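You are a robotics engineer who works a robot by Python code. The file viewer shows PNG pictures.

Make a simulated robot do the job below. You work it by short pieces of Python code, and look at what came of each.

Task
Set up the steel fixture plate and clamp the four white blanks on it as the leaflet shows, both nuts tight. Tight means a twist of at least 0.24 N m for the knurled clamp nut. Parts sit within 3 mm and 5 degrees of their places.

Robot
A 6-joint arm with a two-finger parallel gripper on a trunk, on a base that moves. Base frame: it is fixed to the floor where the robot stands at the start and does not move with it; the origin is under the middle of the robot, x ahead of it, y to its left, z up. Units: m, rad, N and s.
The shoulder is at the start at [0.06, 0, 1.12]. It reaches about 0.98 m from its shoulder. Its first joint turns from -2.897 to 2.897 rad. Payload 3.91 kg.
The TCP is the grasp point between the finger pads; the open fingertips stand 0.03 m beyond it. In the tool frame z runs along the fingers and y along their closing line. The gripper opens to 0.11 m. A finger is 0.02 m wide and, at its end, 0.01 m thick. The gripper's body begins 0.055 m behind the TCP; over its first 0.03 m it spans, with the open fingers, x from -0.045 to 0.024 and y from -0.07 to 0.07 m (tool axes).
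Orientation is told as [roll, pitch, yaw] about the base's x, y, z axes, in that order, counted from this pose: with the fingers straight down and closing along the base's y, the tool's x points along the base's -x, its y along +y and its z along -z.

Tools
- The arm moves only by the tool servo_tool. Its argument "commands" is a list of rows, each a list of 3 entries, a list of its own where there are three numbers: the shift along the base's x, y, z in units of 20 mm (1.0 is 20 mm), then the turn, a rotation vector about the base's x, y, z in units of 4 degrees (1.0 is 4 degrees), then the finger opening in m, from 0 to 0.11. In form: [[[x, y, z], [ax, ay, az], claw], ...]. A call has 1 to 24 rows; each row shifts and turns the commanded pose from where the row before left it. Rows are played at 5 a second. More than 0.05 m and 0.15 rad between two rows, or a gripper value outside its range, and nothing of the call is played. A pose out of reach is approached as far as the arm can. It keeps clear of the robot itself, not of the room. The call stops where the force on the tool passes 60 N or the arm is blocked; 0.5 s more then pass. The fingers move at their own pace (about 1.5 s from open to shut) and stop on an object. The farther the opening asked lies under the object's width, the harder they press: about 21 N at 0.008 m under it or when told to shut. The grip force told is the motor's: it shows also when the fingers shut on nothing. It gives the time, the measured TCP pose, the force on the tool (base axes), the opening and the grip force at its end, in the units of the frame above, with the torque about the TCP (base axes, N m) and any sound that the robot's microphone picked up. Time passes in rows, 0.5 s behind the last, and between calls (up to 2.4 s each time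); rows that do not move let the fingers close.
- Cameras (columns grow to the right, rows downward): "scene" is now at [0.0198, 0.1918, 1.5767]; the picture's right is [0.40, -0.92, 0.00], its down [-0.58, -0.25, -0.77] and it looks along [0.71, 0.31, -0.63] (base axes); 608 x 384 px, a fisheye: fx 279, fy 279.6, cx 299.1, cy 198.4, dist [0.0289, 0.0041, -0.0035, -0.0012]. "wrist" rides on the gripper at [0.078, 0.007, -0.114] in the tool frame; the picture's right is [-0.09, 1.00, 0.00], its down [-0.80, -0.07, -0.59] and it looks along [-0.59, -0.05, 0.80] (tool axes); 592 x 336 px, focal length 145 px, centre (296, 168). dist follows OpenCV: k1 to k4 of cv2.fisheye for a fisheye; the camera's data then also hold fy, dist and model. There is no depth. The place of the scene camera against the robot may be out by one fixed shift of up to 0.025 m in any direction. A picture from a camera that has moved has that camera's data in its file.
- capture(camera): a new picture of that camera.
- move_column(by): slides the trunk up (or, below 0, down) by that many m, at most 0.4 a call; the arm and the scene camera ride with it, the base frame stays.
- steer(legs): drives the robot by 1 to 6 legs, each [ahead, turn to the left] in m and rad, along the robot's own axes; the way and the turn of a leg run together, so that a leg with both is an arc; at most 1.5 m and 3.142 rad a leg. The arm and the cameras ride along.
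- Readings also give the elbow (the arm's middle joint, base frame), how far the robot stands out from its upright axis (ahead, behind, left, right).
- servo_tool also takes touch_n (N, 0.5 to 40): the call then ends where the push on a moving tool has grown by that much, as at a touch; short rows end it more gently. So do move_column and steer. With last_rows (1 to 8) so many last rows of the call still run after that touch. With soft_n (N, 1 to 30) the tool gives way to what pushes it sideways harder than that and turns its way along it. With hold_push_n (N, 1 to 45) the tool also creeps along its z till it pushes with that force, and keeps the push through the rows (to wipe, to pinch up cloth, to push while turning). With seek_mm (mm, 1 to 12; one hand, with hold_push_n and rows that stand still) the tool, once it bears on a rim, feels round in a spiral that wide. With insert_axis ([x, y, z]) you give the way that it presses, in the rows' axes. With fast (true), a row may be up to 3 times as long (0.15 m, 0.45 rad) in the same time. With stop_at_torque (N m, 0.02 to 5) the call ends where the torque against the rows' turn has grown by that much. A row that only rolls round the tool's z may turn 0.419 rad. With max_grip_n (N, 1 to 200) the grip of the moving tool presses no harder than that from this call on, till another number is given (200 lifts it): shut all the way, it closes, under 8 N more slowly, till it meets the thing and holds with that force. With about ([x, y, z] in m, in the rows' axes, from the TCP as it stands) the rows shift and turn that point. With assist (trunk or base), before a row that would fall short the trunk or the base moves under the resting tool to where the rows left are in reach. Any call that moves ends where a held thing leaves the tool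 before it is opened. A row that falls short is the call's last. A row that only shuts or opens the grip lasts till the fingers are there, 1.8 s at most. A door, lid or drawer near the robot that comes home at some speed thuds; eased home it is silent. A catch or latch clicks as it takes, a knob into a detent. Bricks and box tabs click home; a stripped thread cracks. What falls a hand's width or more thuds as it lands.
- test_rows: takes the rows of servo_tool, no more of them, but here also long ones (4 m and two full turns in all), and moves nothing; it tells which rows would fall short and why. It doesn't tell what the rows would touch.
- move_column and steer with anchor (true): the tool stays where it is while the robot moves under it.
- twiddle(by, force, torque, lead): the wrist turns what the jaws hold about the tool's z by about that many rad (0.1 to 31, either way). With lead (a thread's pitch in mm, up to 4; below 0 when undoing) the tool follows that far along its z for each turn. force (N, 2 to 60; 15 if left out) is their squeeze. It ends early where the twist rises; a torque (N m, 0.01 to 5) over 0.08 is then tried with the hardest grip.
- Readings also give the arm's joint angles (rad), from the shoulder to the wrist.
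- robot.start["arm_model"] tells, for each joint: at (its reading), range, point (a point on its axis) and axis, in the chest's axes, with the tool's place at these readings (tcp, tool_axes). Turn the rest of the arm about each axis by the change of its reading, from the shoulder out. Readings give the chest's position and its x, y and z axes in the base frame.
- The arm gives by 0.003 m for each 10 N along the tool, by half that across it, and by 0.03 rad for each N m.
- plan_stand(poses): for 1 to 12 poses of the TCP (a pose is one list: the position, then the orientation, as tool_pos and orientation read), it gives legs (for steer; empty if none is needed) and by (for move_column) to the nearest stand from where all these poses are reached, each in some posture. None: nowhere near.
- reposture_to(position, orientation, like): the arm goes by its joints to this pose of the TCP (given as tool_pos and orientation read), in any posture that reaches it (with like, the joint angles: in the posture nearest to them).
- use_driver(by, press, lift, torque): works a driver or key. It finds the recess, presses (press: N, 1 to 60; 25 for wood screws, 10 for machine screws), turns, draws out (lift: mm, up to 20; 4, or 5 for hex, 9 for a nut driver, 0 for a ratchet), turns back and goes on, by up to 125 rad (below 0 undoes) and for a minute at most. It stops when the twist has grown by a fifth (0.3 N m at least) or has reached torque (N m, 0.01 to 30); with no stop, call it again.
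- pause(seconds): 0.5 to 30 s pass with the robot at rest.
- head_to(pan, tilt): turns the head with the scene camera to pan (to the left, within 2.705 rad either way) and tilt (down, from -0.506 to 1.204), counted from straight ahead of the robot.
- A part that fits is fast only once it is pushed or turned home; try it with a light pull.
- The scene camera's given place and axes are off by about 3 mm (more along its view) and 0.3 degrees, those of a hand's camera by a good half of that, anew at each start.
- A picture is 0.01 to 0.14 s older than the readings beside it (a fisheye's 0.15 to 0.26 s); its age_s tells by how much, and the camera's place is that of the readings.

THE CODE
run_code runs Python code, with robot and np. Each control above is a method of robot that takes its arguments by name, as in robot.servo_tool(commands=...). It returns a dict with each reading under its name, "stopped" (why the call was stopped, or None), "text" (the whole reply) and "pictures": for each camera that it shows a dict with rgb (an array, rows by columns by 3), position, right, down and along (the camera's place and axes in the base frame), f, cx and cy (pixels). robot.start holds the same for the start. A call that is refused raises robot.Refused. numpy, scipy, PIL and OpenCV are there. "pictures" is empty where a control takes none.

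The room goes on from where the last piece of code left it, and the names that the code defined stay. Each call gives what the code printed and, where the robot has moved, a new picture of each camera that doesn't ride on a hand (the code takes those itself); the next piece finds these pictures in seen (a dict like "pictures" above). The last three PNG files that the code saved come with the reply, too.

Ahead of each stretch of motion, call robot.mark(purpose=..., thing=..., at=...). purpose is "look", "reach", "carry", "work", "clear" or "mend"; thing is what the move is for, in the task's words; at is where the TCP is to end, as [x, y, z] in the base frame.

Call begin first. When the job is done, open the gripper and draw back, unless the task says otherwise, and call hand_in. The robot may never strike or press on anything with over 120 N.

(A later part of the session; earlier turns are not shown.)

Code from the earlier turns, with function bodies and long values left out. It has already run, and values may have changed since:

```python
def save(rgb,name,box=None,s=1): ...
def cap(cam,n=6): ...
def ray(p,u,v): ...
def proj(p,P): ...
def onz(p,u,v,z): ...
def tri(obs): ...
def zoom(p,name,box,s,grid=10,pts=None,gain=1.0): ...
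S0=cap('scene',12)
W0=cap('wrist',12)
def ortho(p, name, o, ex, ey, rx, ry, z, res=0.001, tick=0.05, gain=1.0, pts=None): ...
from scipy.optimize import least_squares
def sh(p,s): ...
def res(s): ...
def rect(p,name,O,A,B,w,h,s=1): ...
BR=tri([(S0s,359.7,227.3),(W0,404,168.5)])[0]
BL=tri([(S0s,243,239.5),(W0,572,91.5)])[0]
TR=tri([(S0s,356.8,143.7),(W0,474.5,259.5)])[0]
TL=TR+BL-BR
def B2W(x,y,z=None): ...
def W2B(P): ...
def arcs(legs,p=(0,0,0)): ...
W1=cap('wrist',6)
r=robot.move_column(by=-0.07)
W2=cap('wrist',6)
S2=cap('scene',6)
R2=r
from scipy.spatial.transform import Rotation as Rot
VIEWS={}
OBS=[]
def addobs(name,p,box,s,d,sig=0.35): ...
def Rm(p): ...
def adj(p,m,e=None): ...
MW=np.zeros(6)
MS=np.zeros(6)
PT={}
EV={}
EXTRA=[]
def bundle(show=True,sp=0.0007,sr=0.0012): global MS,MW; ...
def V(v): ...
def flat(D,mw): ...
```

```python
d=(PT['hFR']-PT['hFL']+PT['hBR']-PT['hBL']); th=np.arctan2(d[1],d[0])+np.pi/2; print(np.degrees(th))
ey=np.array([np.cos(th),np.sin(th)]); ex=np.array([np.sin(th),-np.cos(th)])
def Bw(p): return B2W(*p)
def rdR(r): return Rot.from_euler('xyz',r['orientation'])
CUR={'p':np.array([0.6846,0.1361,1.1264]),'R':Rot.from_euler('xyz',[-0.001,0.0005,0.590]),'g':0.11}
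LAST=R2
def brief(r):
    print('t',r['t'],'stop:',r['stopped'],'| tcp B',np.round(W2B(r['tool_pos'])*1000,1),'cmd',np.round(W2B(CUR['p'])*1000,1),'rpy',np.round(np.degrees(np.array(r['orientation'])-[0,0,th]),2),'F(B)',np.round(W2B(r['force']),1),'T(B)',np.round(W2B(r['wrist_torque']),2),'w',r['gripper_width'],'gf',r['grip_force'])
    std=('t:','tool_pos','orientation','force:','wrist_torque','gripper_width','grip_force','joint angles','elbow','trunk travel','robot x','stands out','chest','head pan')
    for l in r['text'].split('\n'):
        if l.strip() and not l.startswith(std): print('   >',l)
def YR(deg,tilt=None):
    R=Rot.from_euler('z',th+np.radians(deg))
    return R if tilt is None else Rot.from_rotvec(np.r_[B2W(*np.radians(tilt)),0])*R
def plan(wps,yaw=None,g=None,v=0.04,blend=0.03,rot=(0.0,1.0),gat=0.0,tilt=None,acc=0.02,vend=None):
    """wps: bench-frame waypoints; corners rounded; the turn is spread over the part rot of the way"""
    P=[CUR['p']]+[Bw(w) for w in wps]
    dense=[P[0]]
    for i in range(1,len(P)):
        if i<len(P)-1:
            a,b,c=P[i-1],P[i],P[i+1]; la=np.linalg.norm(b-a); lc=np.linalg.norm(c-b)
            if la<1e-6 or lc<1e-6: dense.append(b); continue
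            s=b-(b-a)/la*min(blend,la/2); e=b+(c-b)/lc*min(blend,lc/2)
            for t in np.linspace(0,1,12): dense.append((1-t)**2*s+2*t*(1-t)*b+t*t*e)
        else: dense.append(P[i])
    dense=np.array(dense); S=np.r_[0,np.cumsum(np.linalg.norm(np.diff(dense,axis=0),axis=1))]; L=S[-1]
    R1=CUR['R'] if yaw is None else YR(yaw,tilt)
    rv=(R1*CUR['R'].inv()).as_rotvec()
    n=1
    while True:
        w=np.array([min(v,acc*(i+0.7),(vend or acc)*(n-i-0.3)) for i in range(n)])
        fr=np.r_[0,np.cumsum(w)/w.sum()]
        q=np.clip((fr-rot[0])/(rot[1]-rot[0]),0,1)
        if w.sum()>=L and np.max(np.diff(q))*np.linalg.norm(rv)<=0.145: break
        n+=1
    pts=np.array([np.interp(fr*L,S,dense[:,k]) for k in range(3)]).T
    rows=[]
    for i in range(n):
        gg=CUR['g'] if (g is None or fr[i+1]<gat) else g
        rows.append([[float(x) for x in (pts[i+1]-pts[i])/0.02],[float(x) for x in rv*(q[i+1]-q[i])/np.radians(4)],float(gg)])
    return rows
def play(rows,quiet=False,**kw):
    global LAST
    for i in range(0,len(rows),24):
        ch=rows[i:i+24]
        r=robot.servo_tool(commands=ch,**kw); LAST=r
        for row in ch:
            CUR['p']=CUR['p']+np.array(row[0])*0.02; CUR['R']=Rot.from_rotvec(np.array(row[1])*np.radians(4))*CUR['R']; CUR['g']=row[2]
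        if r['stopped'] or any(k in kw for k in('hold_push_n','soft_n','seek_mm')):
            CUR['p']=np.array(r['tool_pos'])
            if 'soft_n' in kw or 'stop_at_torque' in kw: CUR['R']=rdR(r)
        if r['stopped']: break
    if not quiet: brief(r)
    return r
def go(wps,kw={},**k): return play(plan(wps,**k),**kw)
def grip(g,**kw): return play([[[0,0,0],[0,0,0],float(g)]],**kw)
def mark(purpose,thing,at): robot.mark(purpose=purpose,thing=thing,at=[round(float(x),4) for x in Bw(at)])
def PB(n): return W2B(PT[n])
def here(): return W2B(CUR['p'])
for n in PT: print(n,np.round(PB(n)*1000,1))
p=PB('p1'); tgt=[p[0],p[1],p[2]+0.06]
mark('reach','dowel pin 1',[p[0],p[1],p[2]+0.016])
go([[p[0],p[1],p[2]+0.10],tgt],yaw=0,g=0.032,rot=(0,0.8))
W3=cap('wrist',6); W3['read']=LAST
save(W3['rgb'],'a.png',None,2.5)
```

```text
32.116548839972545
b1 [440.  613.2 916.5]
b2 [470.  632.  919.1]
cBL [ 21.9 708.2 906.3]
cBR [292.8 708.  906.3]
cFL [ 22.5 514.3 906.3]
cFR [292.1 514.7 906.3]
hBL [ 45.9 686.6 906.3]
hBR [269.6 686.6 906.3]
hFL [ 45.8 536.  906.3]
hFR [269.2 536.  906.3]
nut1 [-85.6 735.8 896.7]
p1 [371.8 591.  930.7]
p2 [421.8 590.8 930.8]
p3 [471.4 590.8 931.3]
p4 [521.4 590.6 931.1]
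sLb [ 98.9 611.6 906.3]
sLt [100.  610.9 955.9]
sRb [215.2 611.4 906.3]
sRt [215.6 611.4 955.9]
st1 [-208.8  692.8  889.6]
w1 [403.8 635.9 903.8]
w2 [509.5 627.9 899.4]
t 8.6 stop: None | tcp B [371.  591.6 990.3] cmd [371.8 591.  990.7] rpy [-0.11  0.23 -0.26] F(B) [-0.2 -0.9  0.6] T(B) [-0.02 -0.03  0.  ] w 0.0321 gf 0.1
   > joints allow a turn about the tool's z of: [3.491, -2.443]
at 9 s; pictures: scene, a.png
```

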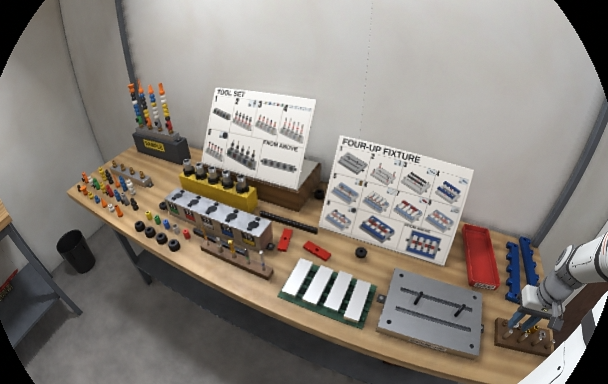

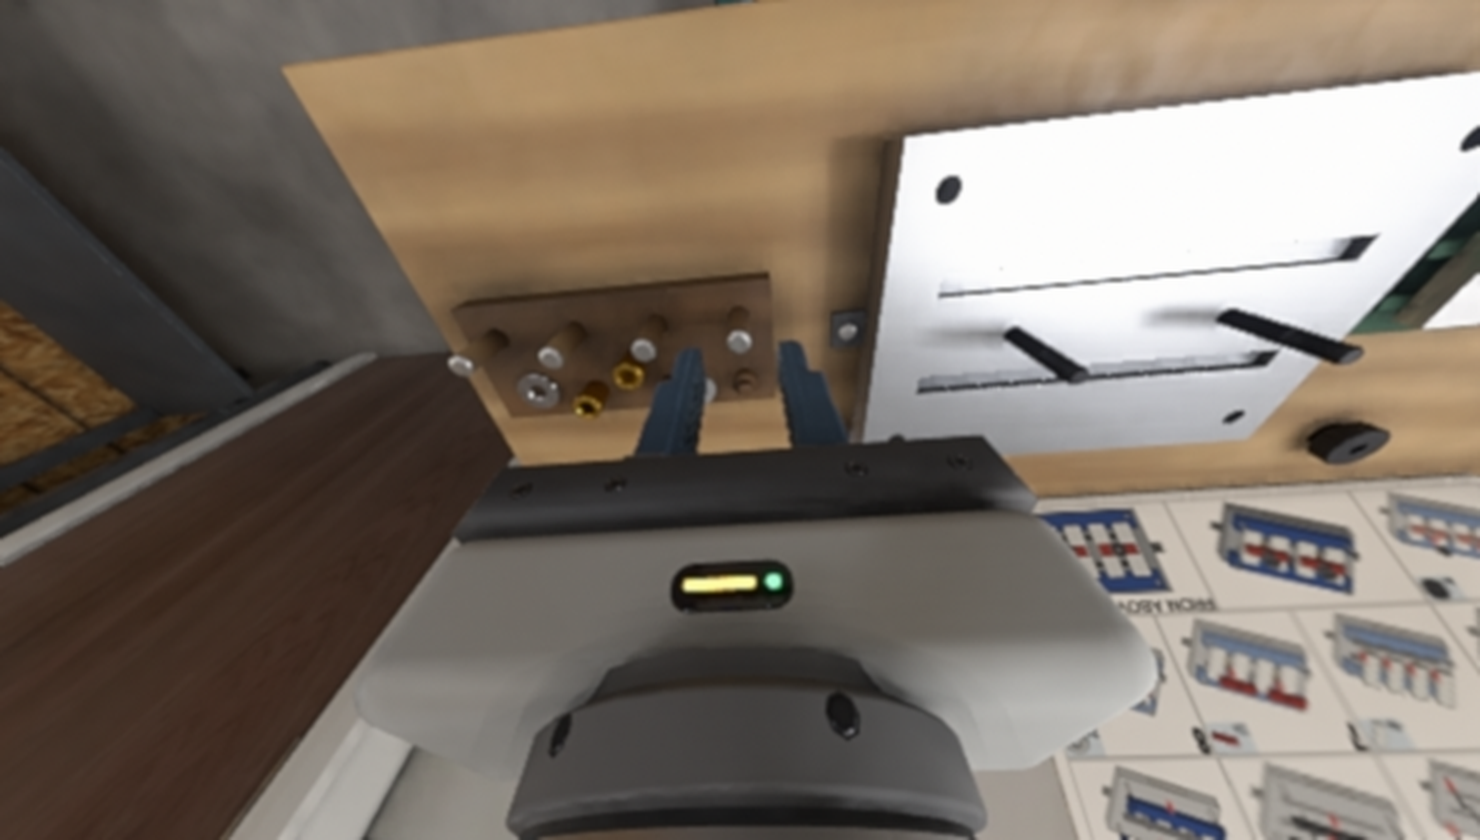

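```python
q=adj(W3,MW)
names=list(PT); pr=[proj(q,PT[n]) for n in names]
zoom(W3,'a.png',(170,100,345,195),8,pts=pr,gain=1.3)
zoom(W3,'b.png',(340,35,592,200),6,pts=pr)
rect(q,'c.png',TL,BR-BL,BR-TR,1400,1000);
```

```text
at 9 s; pictures: a.png, b.png, c.png
```

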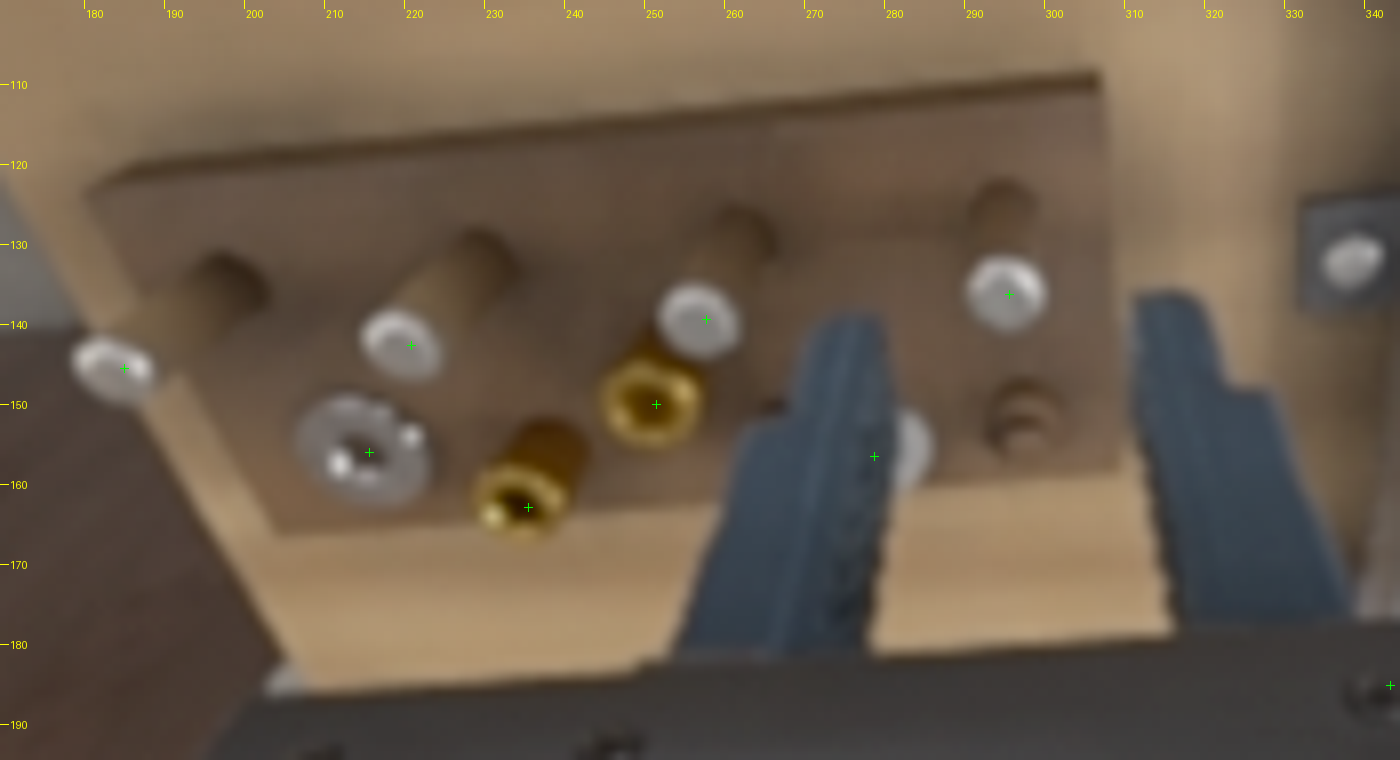

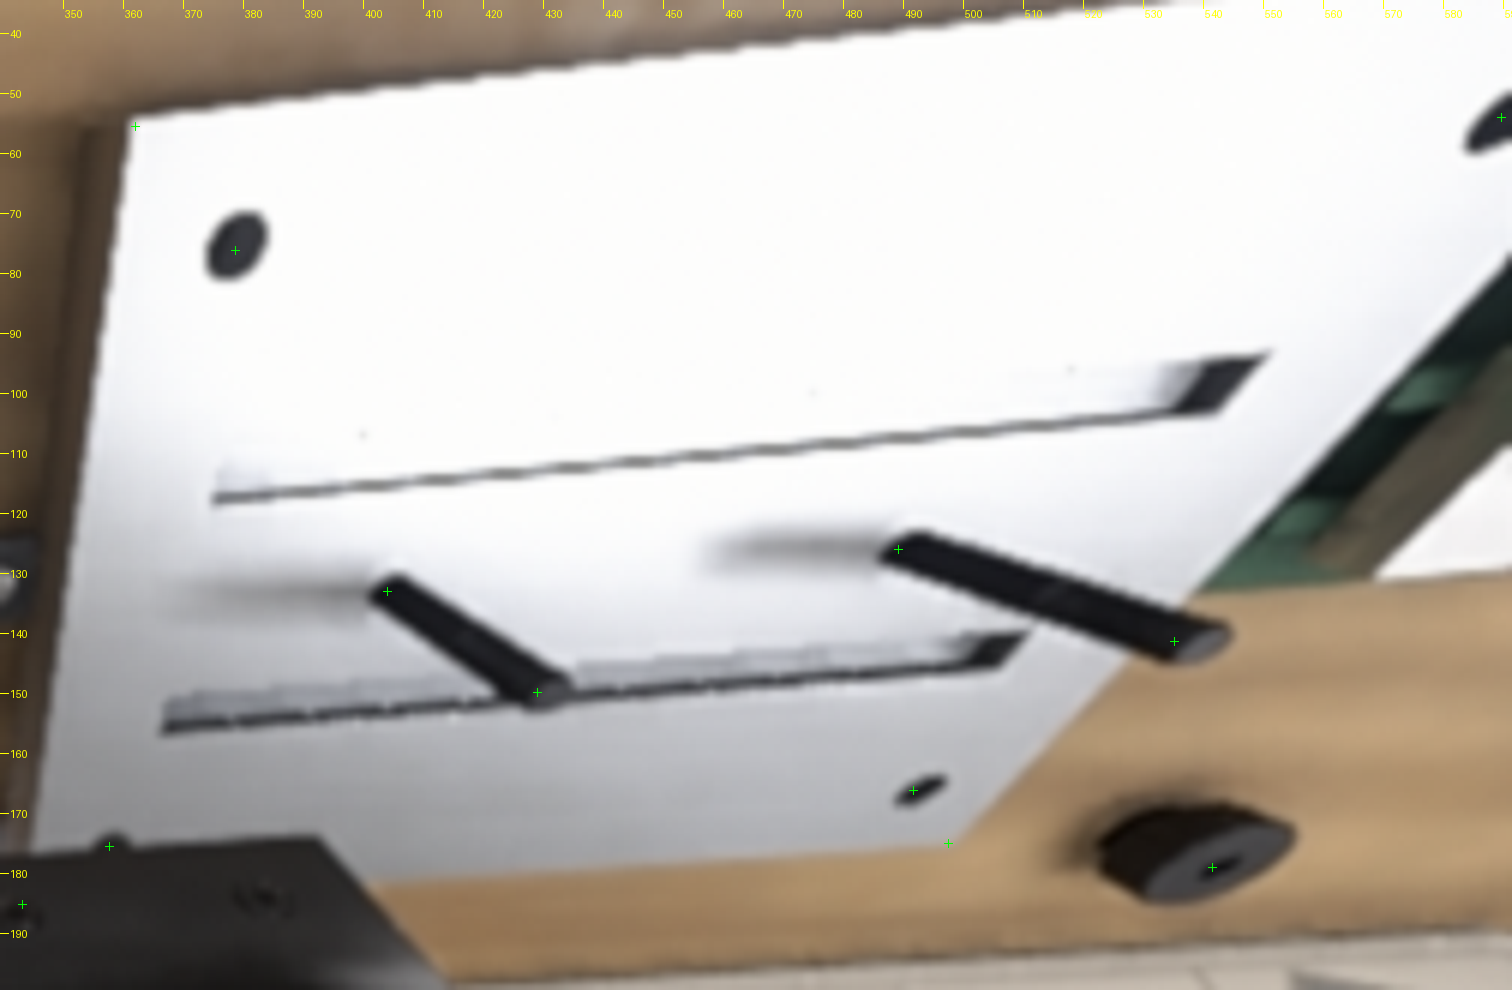

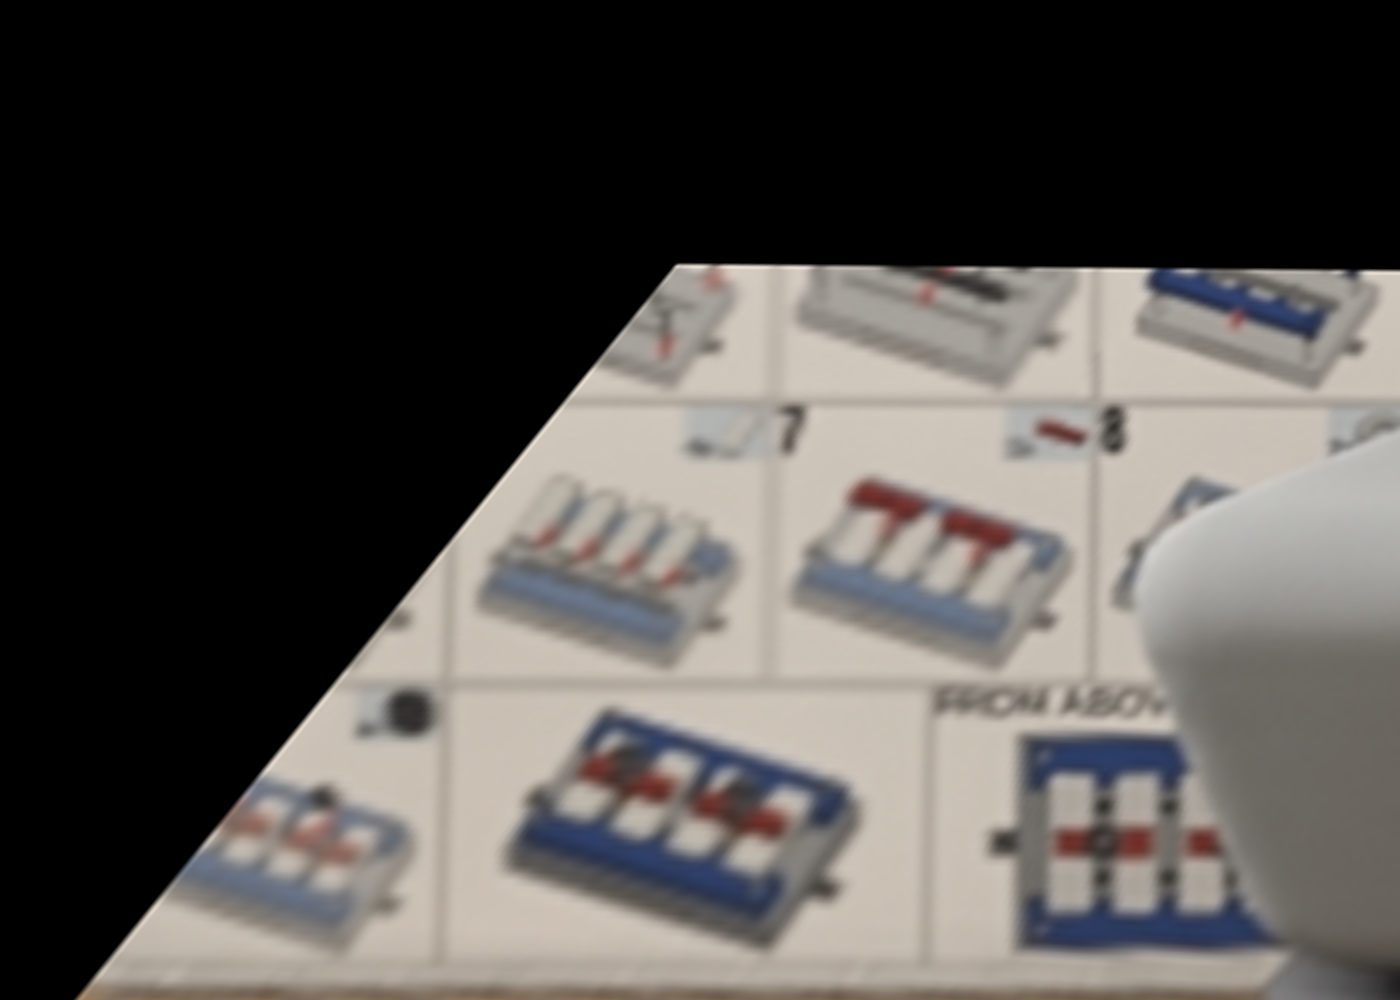

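```python
addobs('W3',W3,(170,100),8,dict(p1=(1007,293),p2=(699,321),p3=(401,346),p4=(113,370),b1=(651,403),b2=(520,505),w2=(363,452)))
addobs('W3',W3,(340,35),6,dict(hFR=(237,246),hBL=(921,790),cFR=(131,117),cBL=(959,845),sRt=(550,692),sLt=(1201,641),sRb=(391,591),sLb=(907,548),nut1=(1221,867)))
bundle()
Mn=np.array([0.078,0.007,-0.114])
Rn=np.array([[-0.0866,0.9962,0.0],[-0.8018,-0.0696,-0.5935],[-0.5912,-0.0516,0.8048]]).T
U,_,Vt=np.linalg.svd(Rn); Rn=U@Vt
def toolcam():
    return adj(dict(position=Mn,right=Rn[:,0],down=Rn[:,1],along=Rn[:,2],f=145.1,cx=296.,cy=168.),MW)
tc=toolcam()
pts=[proj(tc,[x,y,0.03]) for x in(-.01,.01) for y in(-.055,.055,-.065,.065)]
zoom(W1,'a.png',(195,125,265,195),14,pts=pts,gain=1.8)
zoom(W1,'b.png',(335,120,405,190),14,pts=pts,gain=1.8)
pts=[proj(tc,[x,y,z]) for x in(-.01,.01) for y in(-.016,.016,-.026,.026) for z in (0.03,0.0)]
zoom(W3,'c.png',(245,125,345,190),14,pts=pts,gain=1.8)
```

```text
MW [ 1.  -0.8 -0.8 -2.3  0.8  3.4] +- [1.7 1.8 2.6 2.5 2.3 2.6] MS [  4.2 -14.1  -5.5   2.4  -1.7  -3. ] rms 0.43
b1 [439.4 611.7 917.9] [2.3 2.  3.3]
b2 [470.3 630.6 919.4] [2.5 2.1 3.4]
cBL [ 22.6 706.9 907.4] [1.9 1.8 3. ]
cBR [292.8 706.5 907.4] [2.2 1.9 3. ]
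cFL [ 23.  513.6 907.4] [1.6 1.5 3. ]
cFR [292.3 513.5 907.3] [1.8 1.7 3. ]
hBL [ 46.7 685.4 907.3] [1.8 1.7 3. ]
hBR [269.6 685.2 907.4] [2.1 1.8 3. ]
hFL [ 46.2 535.2 907.4] [1.6 1.5 3. ]
hFR [269.1 535.  907.4] [1.8 1.7 3. ]
nut1 [-84.8 734.9 896.8] [1.9 2.1 3.2]
p1 [371.3 589.7 932.4] [2.1 1.9 3.1]
p2 [421.3 589.5 932.6] [2.2 2.  3.2]
p3 [471.  589.4 932.9] [2.4 2.2 3.3]
p4 [520.5 589.1 933. ] [2.6 2.3 3.3]
sLb [ 99.3 610.6 907.4] [1.7 1.6 3. ]
sLt [100.6 609.5 958.1] [1.7 1.6 3. ]
sRb [215.3 610.3 907.4] [1.8 1.6 3. ]
sRt [215.4 609.8 958. ] [1.8 1.6 3. ]
st1 [-207.8  692.4  889.8] [2.1 3.5 3.8]
w1 [403.4 634.4 905.2] [2.4 2.  3.5]
w2 [508.8 626.2 901. ] [2.7 2.3 3.5]
S0 [-0.1  0.7  0.1  0.8 -0.   1. ] []
W0 [ 0.3 -0.4  0.7 -0.1 -0.8  0. ] []
W1 [-0.1  0.  -0.2  0.   0.   0.3] []
W2 [-0.8 -0.3  0.2  0.   0.5  0.1] []
S2 [ 0.5 -0.4 -0.1 -0.6 -0.5 -0.9] []
W3 [ 0.2  0.5 -0.7 -0.1  0.  -0.6] []
at 9 s; pictures: a.png, b.png, c.png
```

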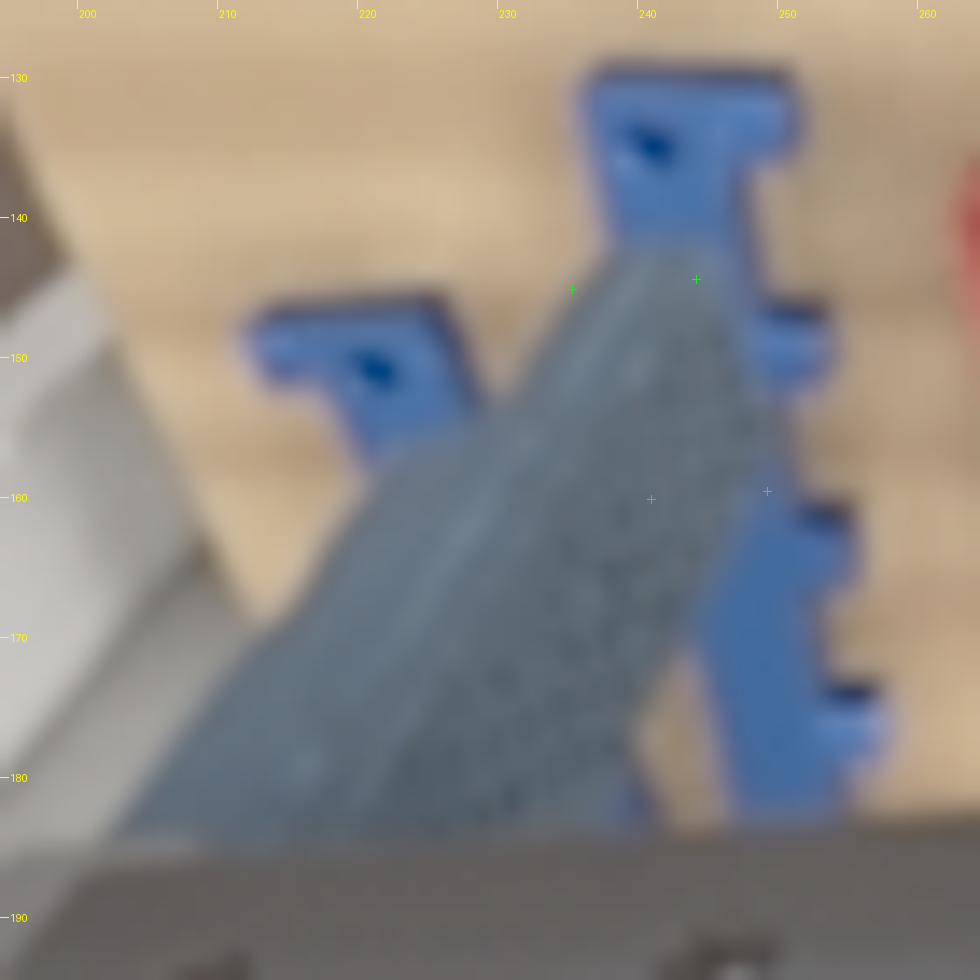

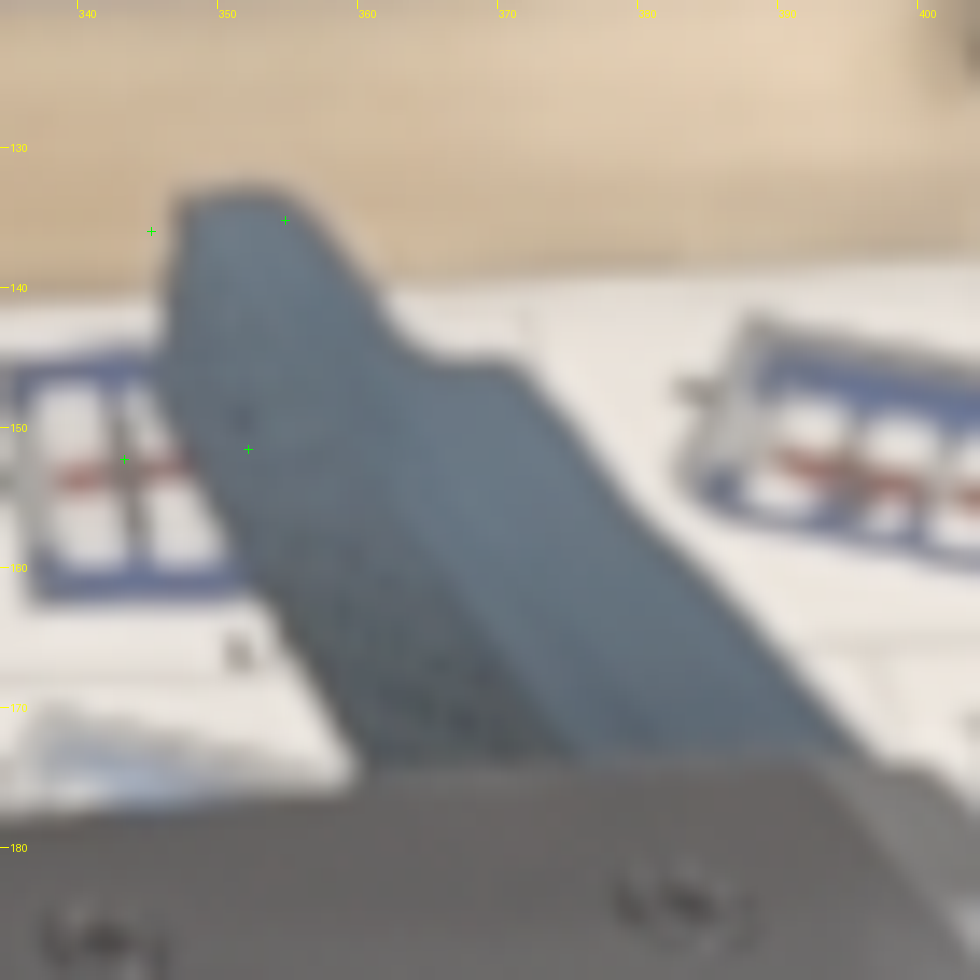

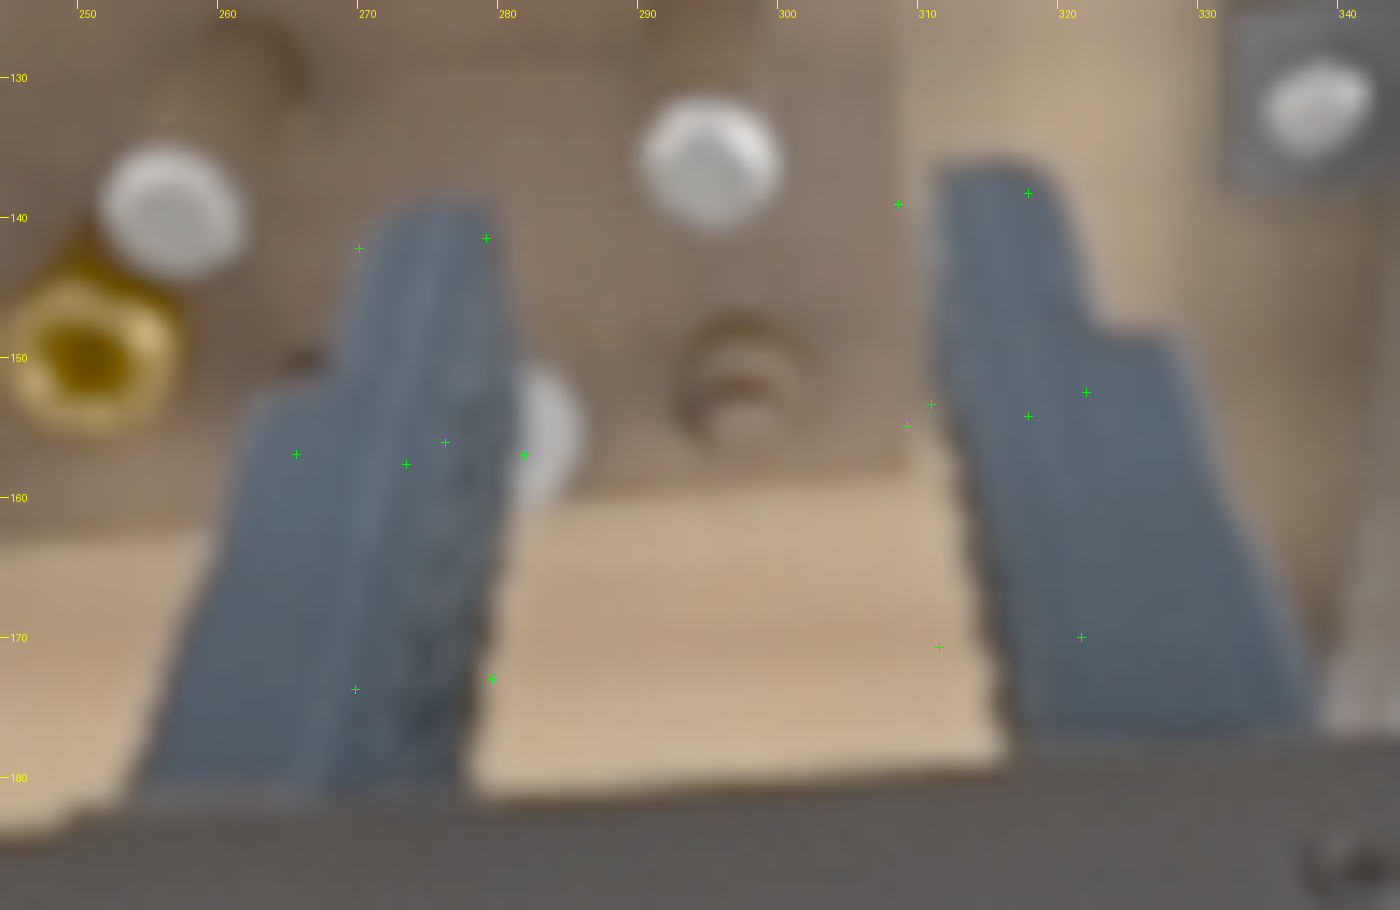

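```python
FO=[(0.11,1,1,346.8,132.9,.5),(0.11,1,-1,345.8,147.6,1),(0.11,-1,1,245.4,142,.8),(0.11,-1,-1,249.1,157.5,1),
    (0.032,1,1,310.9,135.9,.4),(0.032,1,-1,310.8,151.3,1),(0.032,-1,1,279.6,138.6,.4),(0.032,-1,-1,282.1,153.8,1)]
FE=[(0.11,1,360.1,174.5),(0.11,1,352.5,160.5),(0.11,-1,239.9,177.4),(0.11,-1,244.5,168.5),(0.032,1,316.5,178.4),(0.032,-1,278.1,180.6),(0.032,1,313.3,163),(0.032,-1,280.6,165)]
def fres(mw,g):
    tc=adj(dict(position=Mn,right=Rn[:,0],down=Rn[:,1],along=Rn[:,2],f=145.1,cx=296.,cy=168.),mw)
    hw,zt,dl=g; r=[]
    for op,sy,sx,u,v,s in FO: r+=list((proj(tc,[sx*hw,sy*(op/2+dl),zt])-[u,v])/s)
    for op,sy,u,v in FE:
        a=proj(tc,[-hw,sy*(op/2+dl),0.03]); b=proj(tc,[-hw,sy*(op/2+dl),-0.01]); t=(b-a)/np.linalg.norm(b-a)
        r.append((t[0]*(v-a[1])-t[1]*(u-a[0]))/0.4)
    return np.array(r+[(zt-0.03)/0.002,dl/0.001,(hw-0.01)/0.002])
o=least_squares(lambda x:np.r_[fres(np.r_[x[:3],MW[3:]],x[3:]),x[:3]/0.003],[0,0,0,.01,.03,0],x_scale=0.001)
print(np.round(o.x*1000,2),np.round(o.fun,1),np.round(1000*np.sqrt(np.diag(np.linalg.inv(o.jac.T@o.jac))),2))
FG=o.x[3:].copy()
def fing_c(D,mw):
    J=np.array([(fres(mw,FG+e)-fres(mw,FG))/1e-4 for e in np.eye(3)*1e-4]).T; r=fres(mw,FG)
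    return r-J@np.linalg.lstsq(J,r,rcond=None)[0]
EXTRA.append(fing_c)
bundle()
def toolpose(q):
    tc=toolcam(); Rt=Rm(q)@Rm(tc).T; return np.array(q['position'])-Rt@tc['position'],Rt
tp_,Rt=toolpose(V('W3')); print(np.round(W2B(tp_)*1000,1), np.degrees(Rot.from_matrix(Rt@np.diag([-1,1,-1])).as_euler('xyz')-[0,0,th]))
```

```text
[-0.51  2.44 -1.35  9.59 31.13  1.2 ] [ 1.1  0.1 -0.5  1.  -0.4 -0.6  0.8 -1.4  0.3  0.2  0.7 -0.   0.4  0.1
  0.2 -0.2 -0.3 -1.  -0.4 -1.2 -0.6  0.8  0.6  0.1  0.6  1.2 -0.2 -0.2
  0.8 -0.4] [0.13 1.01 1.6  0.24 1.7  0.23]
MW [-0.5  2.  -1.1 -2.1  0.8  5. ] +- [0.3 1.1 1.7 2.4 2.  2.1] MS [  5.6 -17.   -7.    2.7  -2.1  -1.6] rms 0.48
b1 [441.3 613.5 919. ] [1.3 0.9 2.7]
b2 [472.2 632.4 920.6] [1.6 1.  2.7]
cBL [ 23.6 709.5 908.7] [1.  1.4 2.3]
cBR [294.5 708.7 908.7] [1.2 0.9 2.3]
cFL [ 23.9 515.7 908.7] [1.  1.  2.3]
cFR [293.8 515.3 908.6] [0.8 0.7 2.3]
hBL [ 47.8 687.9 908.6] [1.  1.2 2.3]
hBR [271.2 687.4 908.7] [1.1 0.8 2.3]
hFL [ 47.2 537.3 908.7] [1.  1.  2.3]
hFR [270.6 536.9 908.7] [0.8 0.6 2.3]
nut1 [-84.  737.8 898.1] [1.2 1.8 2.5]
p1 [373.1 591.5 933.6] [1.  0.7 2.4]
p2 [423.1 591.3 933.7] [1.1 0.8 2.5]
p3 [472.9 591.1 934. ] [1.4 1.  2.6]
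p4 [522.5 590.8 934.2] [1.6 1.3 2.7]
sLb [100.5 612.8 908.7] [0.9 1.  2.3]
sLt [101.9 611.8 959.6] [0.8 1.  2.3]
sRb [216.7 612.4 908.7] [0.8 0.8 2.3]
sRt [216.9 611.9 959.4] [0.8 0.7 2.3]
st1 [-207.4  695.1  891.5] [1.7 3.4 3.3]
w1 [405.3 636.3 906.3] [1.5 0.9 2.9]
w2 [510.8 628.  902.1] [1.8 1.2 2.9]
S0 [-0.2  0.8  0.1  1.1  0.   1.2] []
W0 [ 0.2 -0.1  0.8  0.3 -0.7  0.3] []
W1 [ 0.  -0.1 -0.1 -0.1 -0.1  0.3] []
W2 [-0.7 -0.4  0.2 -0.   0.4  0.1] []
S2 [ 0.6 -0.5 -0.1 -0.8 -0.6 -1.1] []
W3 [ 0.1  0.3 -1.1 -0.4  0.1 -0.6] []
[372.  591.4 991.1] [-0.20408013  0.22318497 -0.23764934]
at 9 s; pictures: none, as the robot has not moved
```

```python
def sync(v):
    tp_,Rt=toolpose(V(v)); CUR['p']=tp_.copy()
    e=np.degrees(Rot.from_matrix(Rt@np.diag([-1,1,-1])).as_euler('xyz')-[0,0,th])
    print('tool by picture',np.round(W2B(tp_)*1000,1),np.round(e,2))
sync('W3'); CUR['R']=Rot.from_euler('xyz',np.radians([-0.15,0.2,-0.22])+[0,0,th])
p=PB('p1')
go([[p[0],p[1],p[2]+0.04],[p[0],p[1],p[2]+0.017]],yaw=0,v=0.015,acc=0.01,blend=0.005,rot=(0,0.5))
r=grip(0.0)
W4=cap('wrist',4)
zoom(W4,'a.png',(240,100,350,190),10,gain=1.3)
```

```text
tool by picture [372.  591.4 991.1] [-0.2   0.22 -0.24]
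t 9.8 stop: None | tcp B [371.6 591.6 947.8] cmd [373.1 591.5 950.6] rpy [ 0.06 -0.23  0.37] F(B) [-0.2  0.2 -0.4] T(B) [0.02 0.02 0.02] w 0.0321 gf 0.1
   > joints allow a turn about the tool's z of: [3.491, -2.443]
t 10.7 stop: None | tcp B [371.6 591.7 947.5] cmd [373.1 591.5 950.6] rpy [ 0.06 -0.23  0.37] F(B) [ 0.   1.4 -0.2] T(B) [ 0.01  0.   -0.02] w 0.011 gf 21.2
   > mean force: [0.03, -0.16, 0.03]
   > joints allow a turn about the tool's z of: [3.491, -2.443]
at 11 s; pictures: scene, a.png
```

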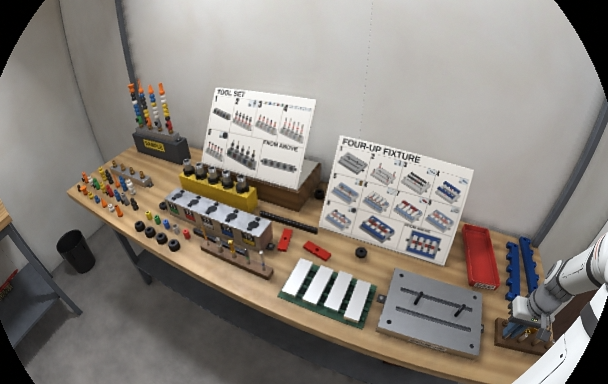

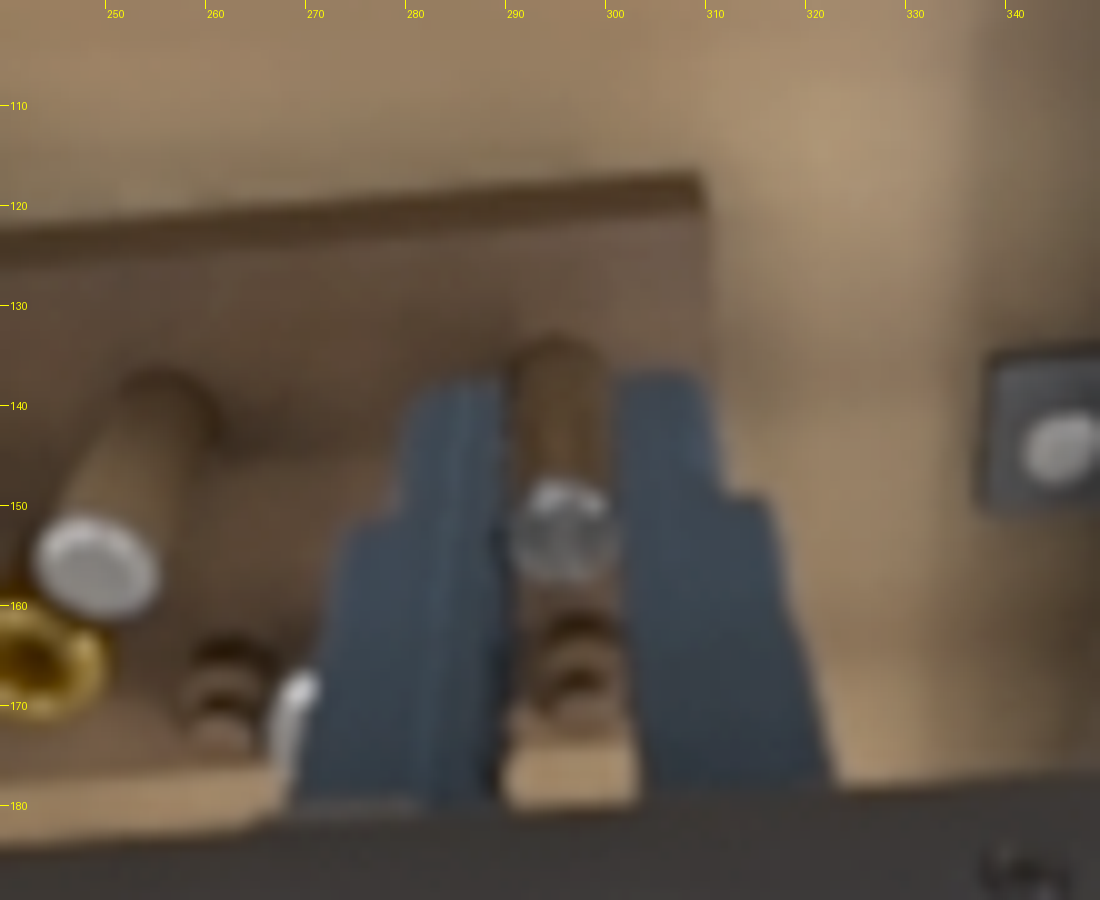

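```python
h=PB('hFL'); c=here()
mark('carry','dowel pin 1',[h[0],h[1],0.955])
go([[c[0],c[1],1.01],[h[0]+0.03,h[1],1.01],[h[0],h[1],0.992]],v=0.04,blend=0.035)
W5=cap('wrist',6); W5['read']=LAST
q=adj(W5,MW); pr=[proj(q,PT[n]) for n in PT]
zoom(W5,'a.png',(255,95,335,175),12,pts=pr)
zoom(W5,'b.png',(0,0,592,336),2.6,50,pts=pr)
```

```text
t 13.6 stop: None | tcp B [ 46.6 534.7 991.4] cmd [ 47.2 537.3 992. ] rpy [ 0.   -0.17  0.31] F(B) [-0.3  0.1 -0.2] T(B) [-0.01  0.03 -0.03] w 0.0106 gf 20.5
   > joints allow a turn about the tool's z of: [2.618, -3.316]
at 14 s; pictures: scene, a.png, b.png
```

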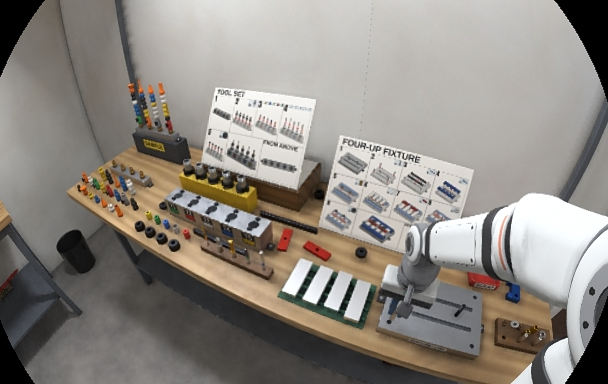

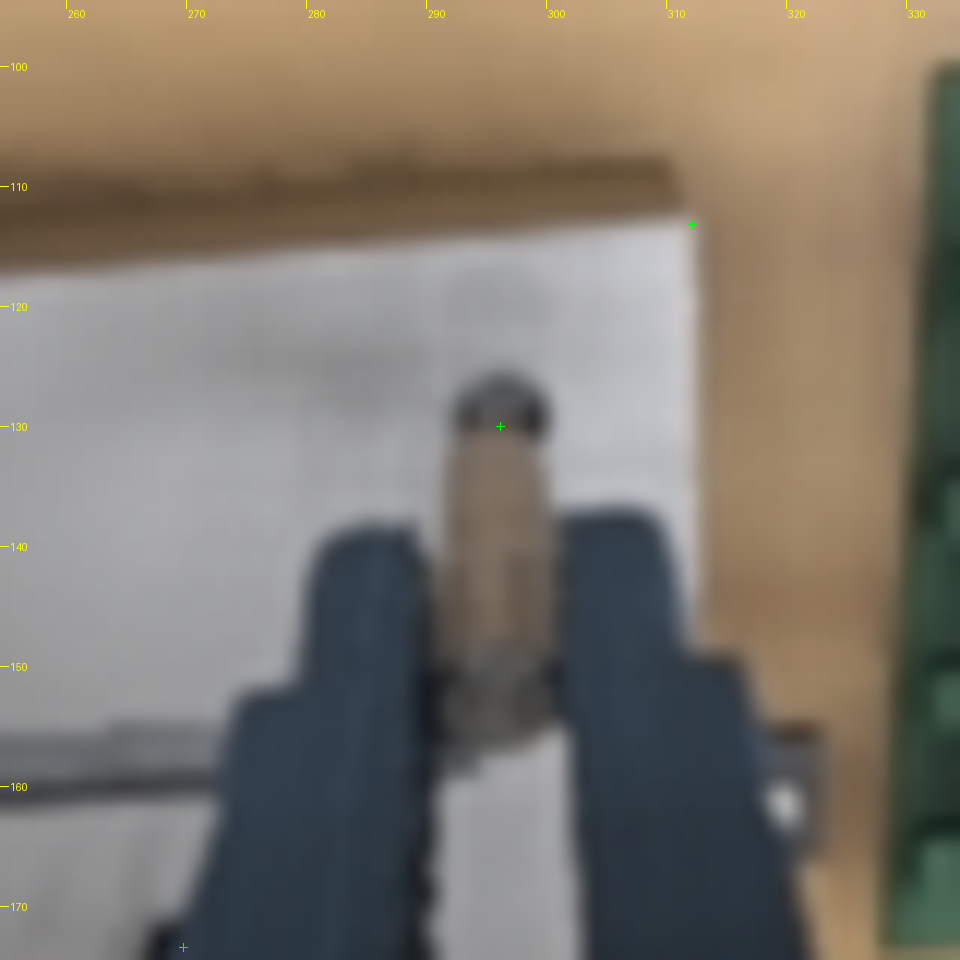

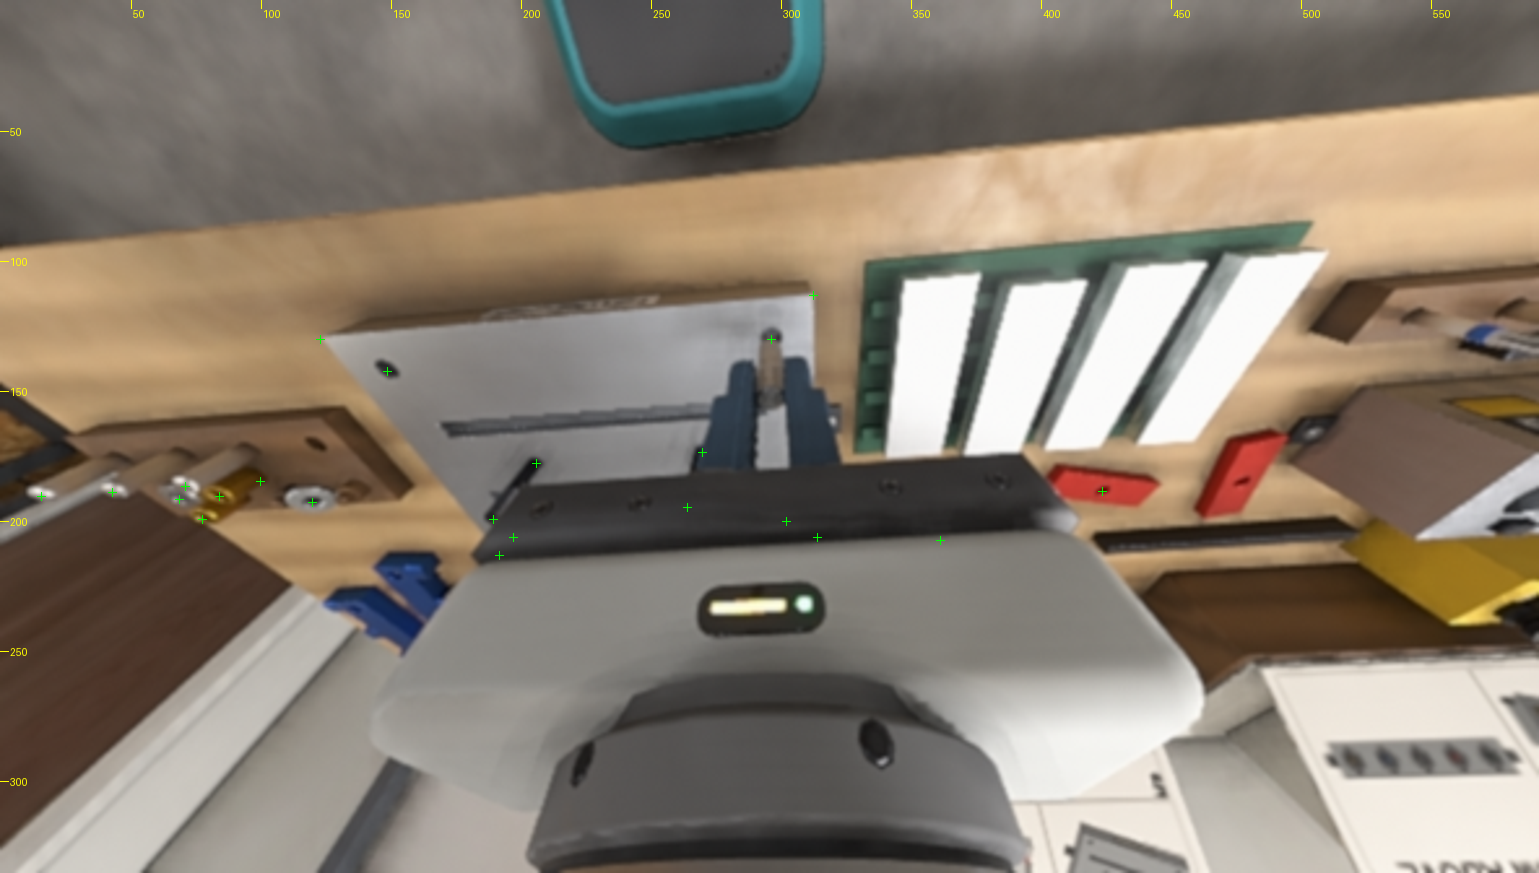

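```python
zoom(W5,'a.png',(0,115,220,215),7,pts=pr,gain=1.2)
zoom(W5,'b.png',(320,70,540,215),7,pts=pr,gain=1.0)
q4=adj(W4,MW); zoom(W4,'c.png',(140,80,420,200),5.5,pts=[proj(q4,PT[n]) for n in PT],gain=1.2)
```

```text
at 14 s; pictures: a.png, b.png, c.png
```

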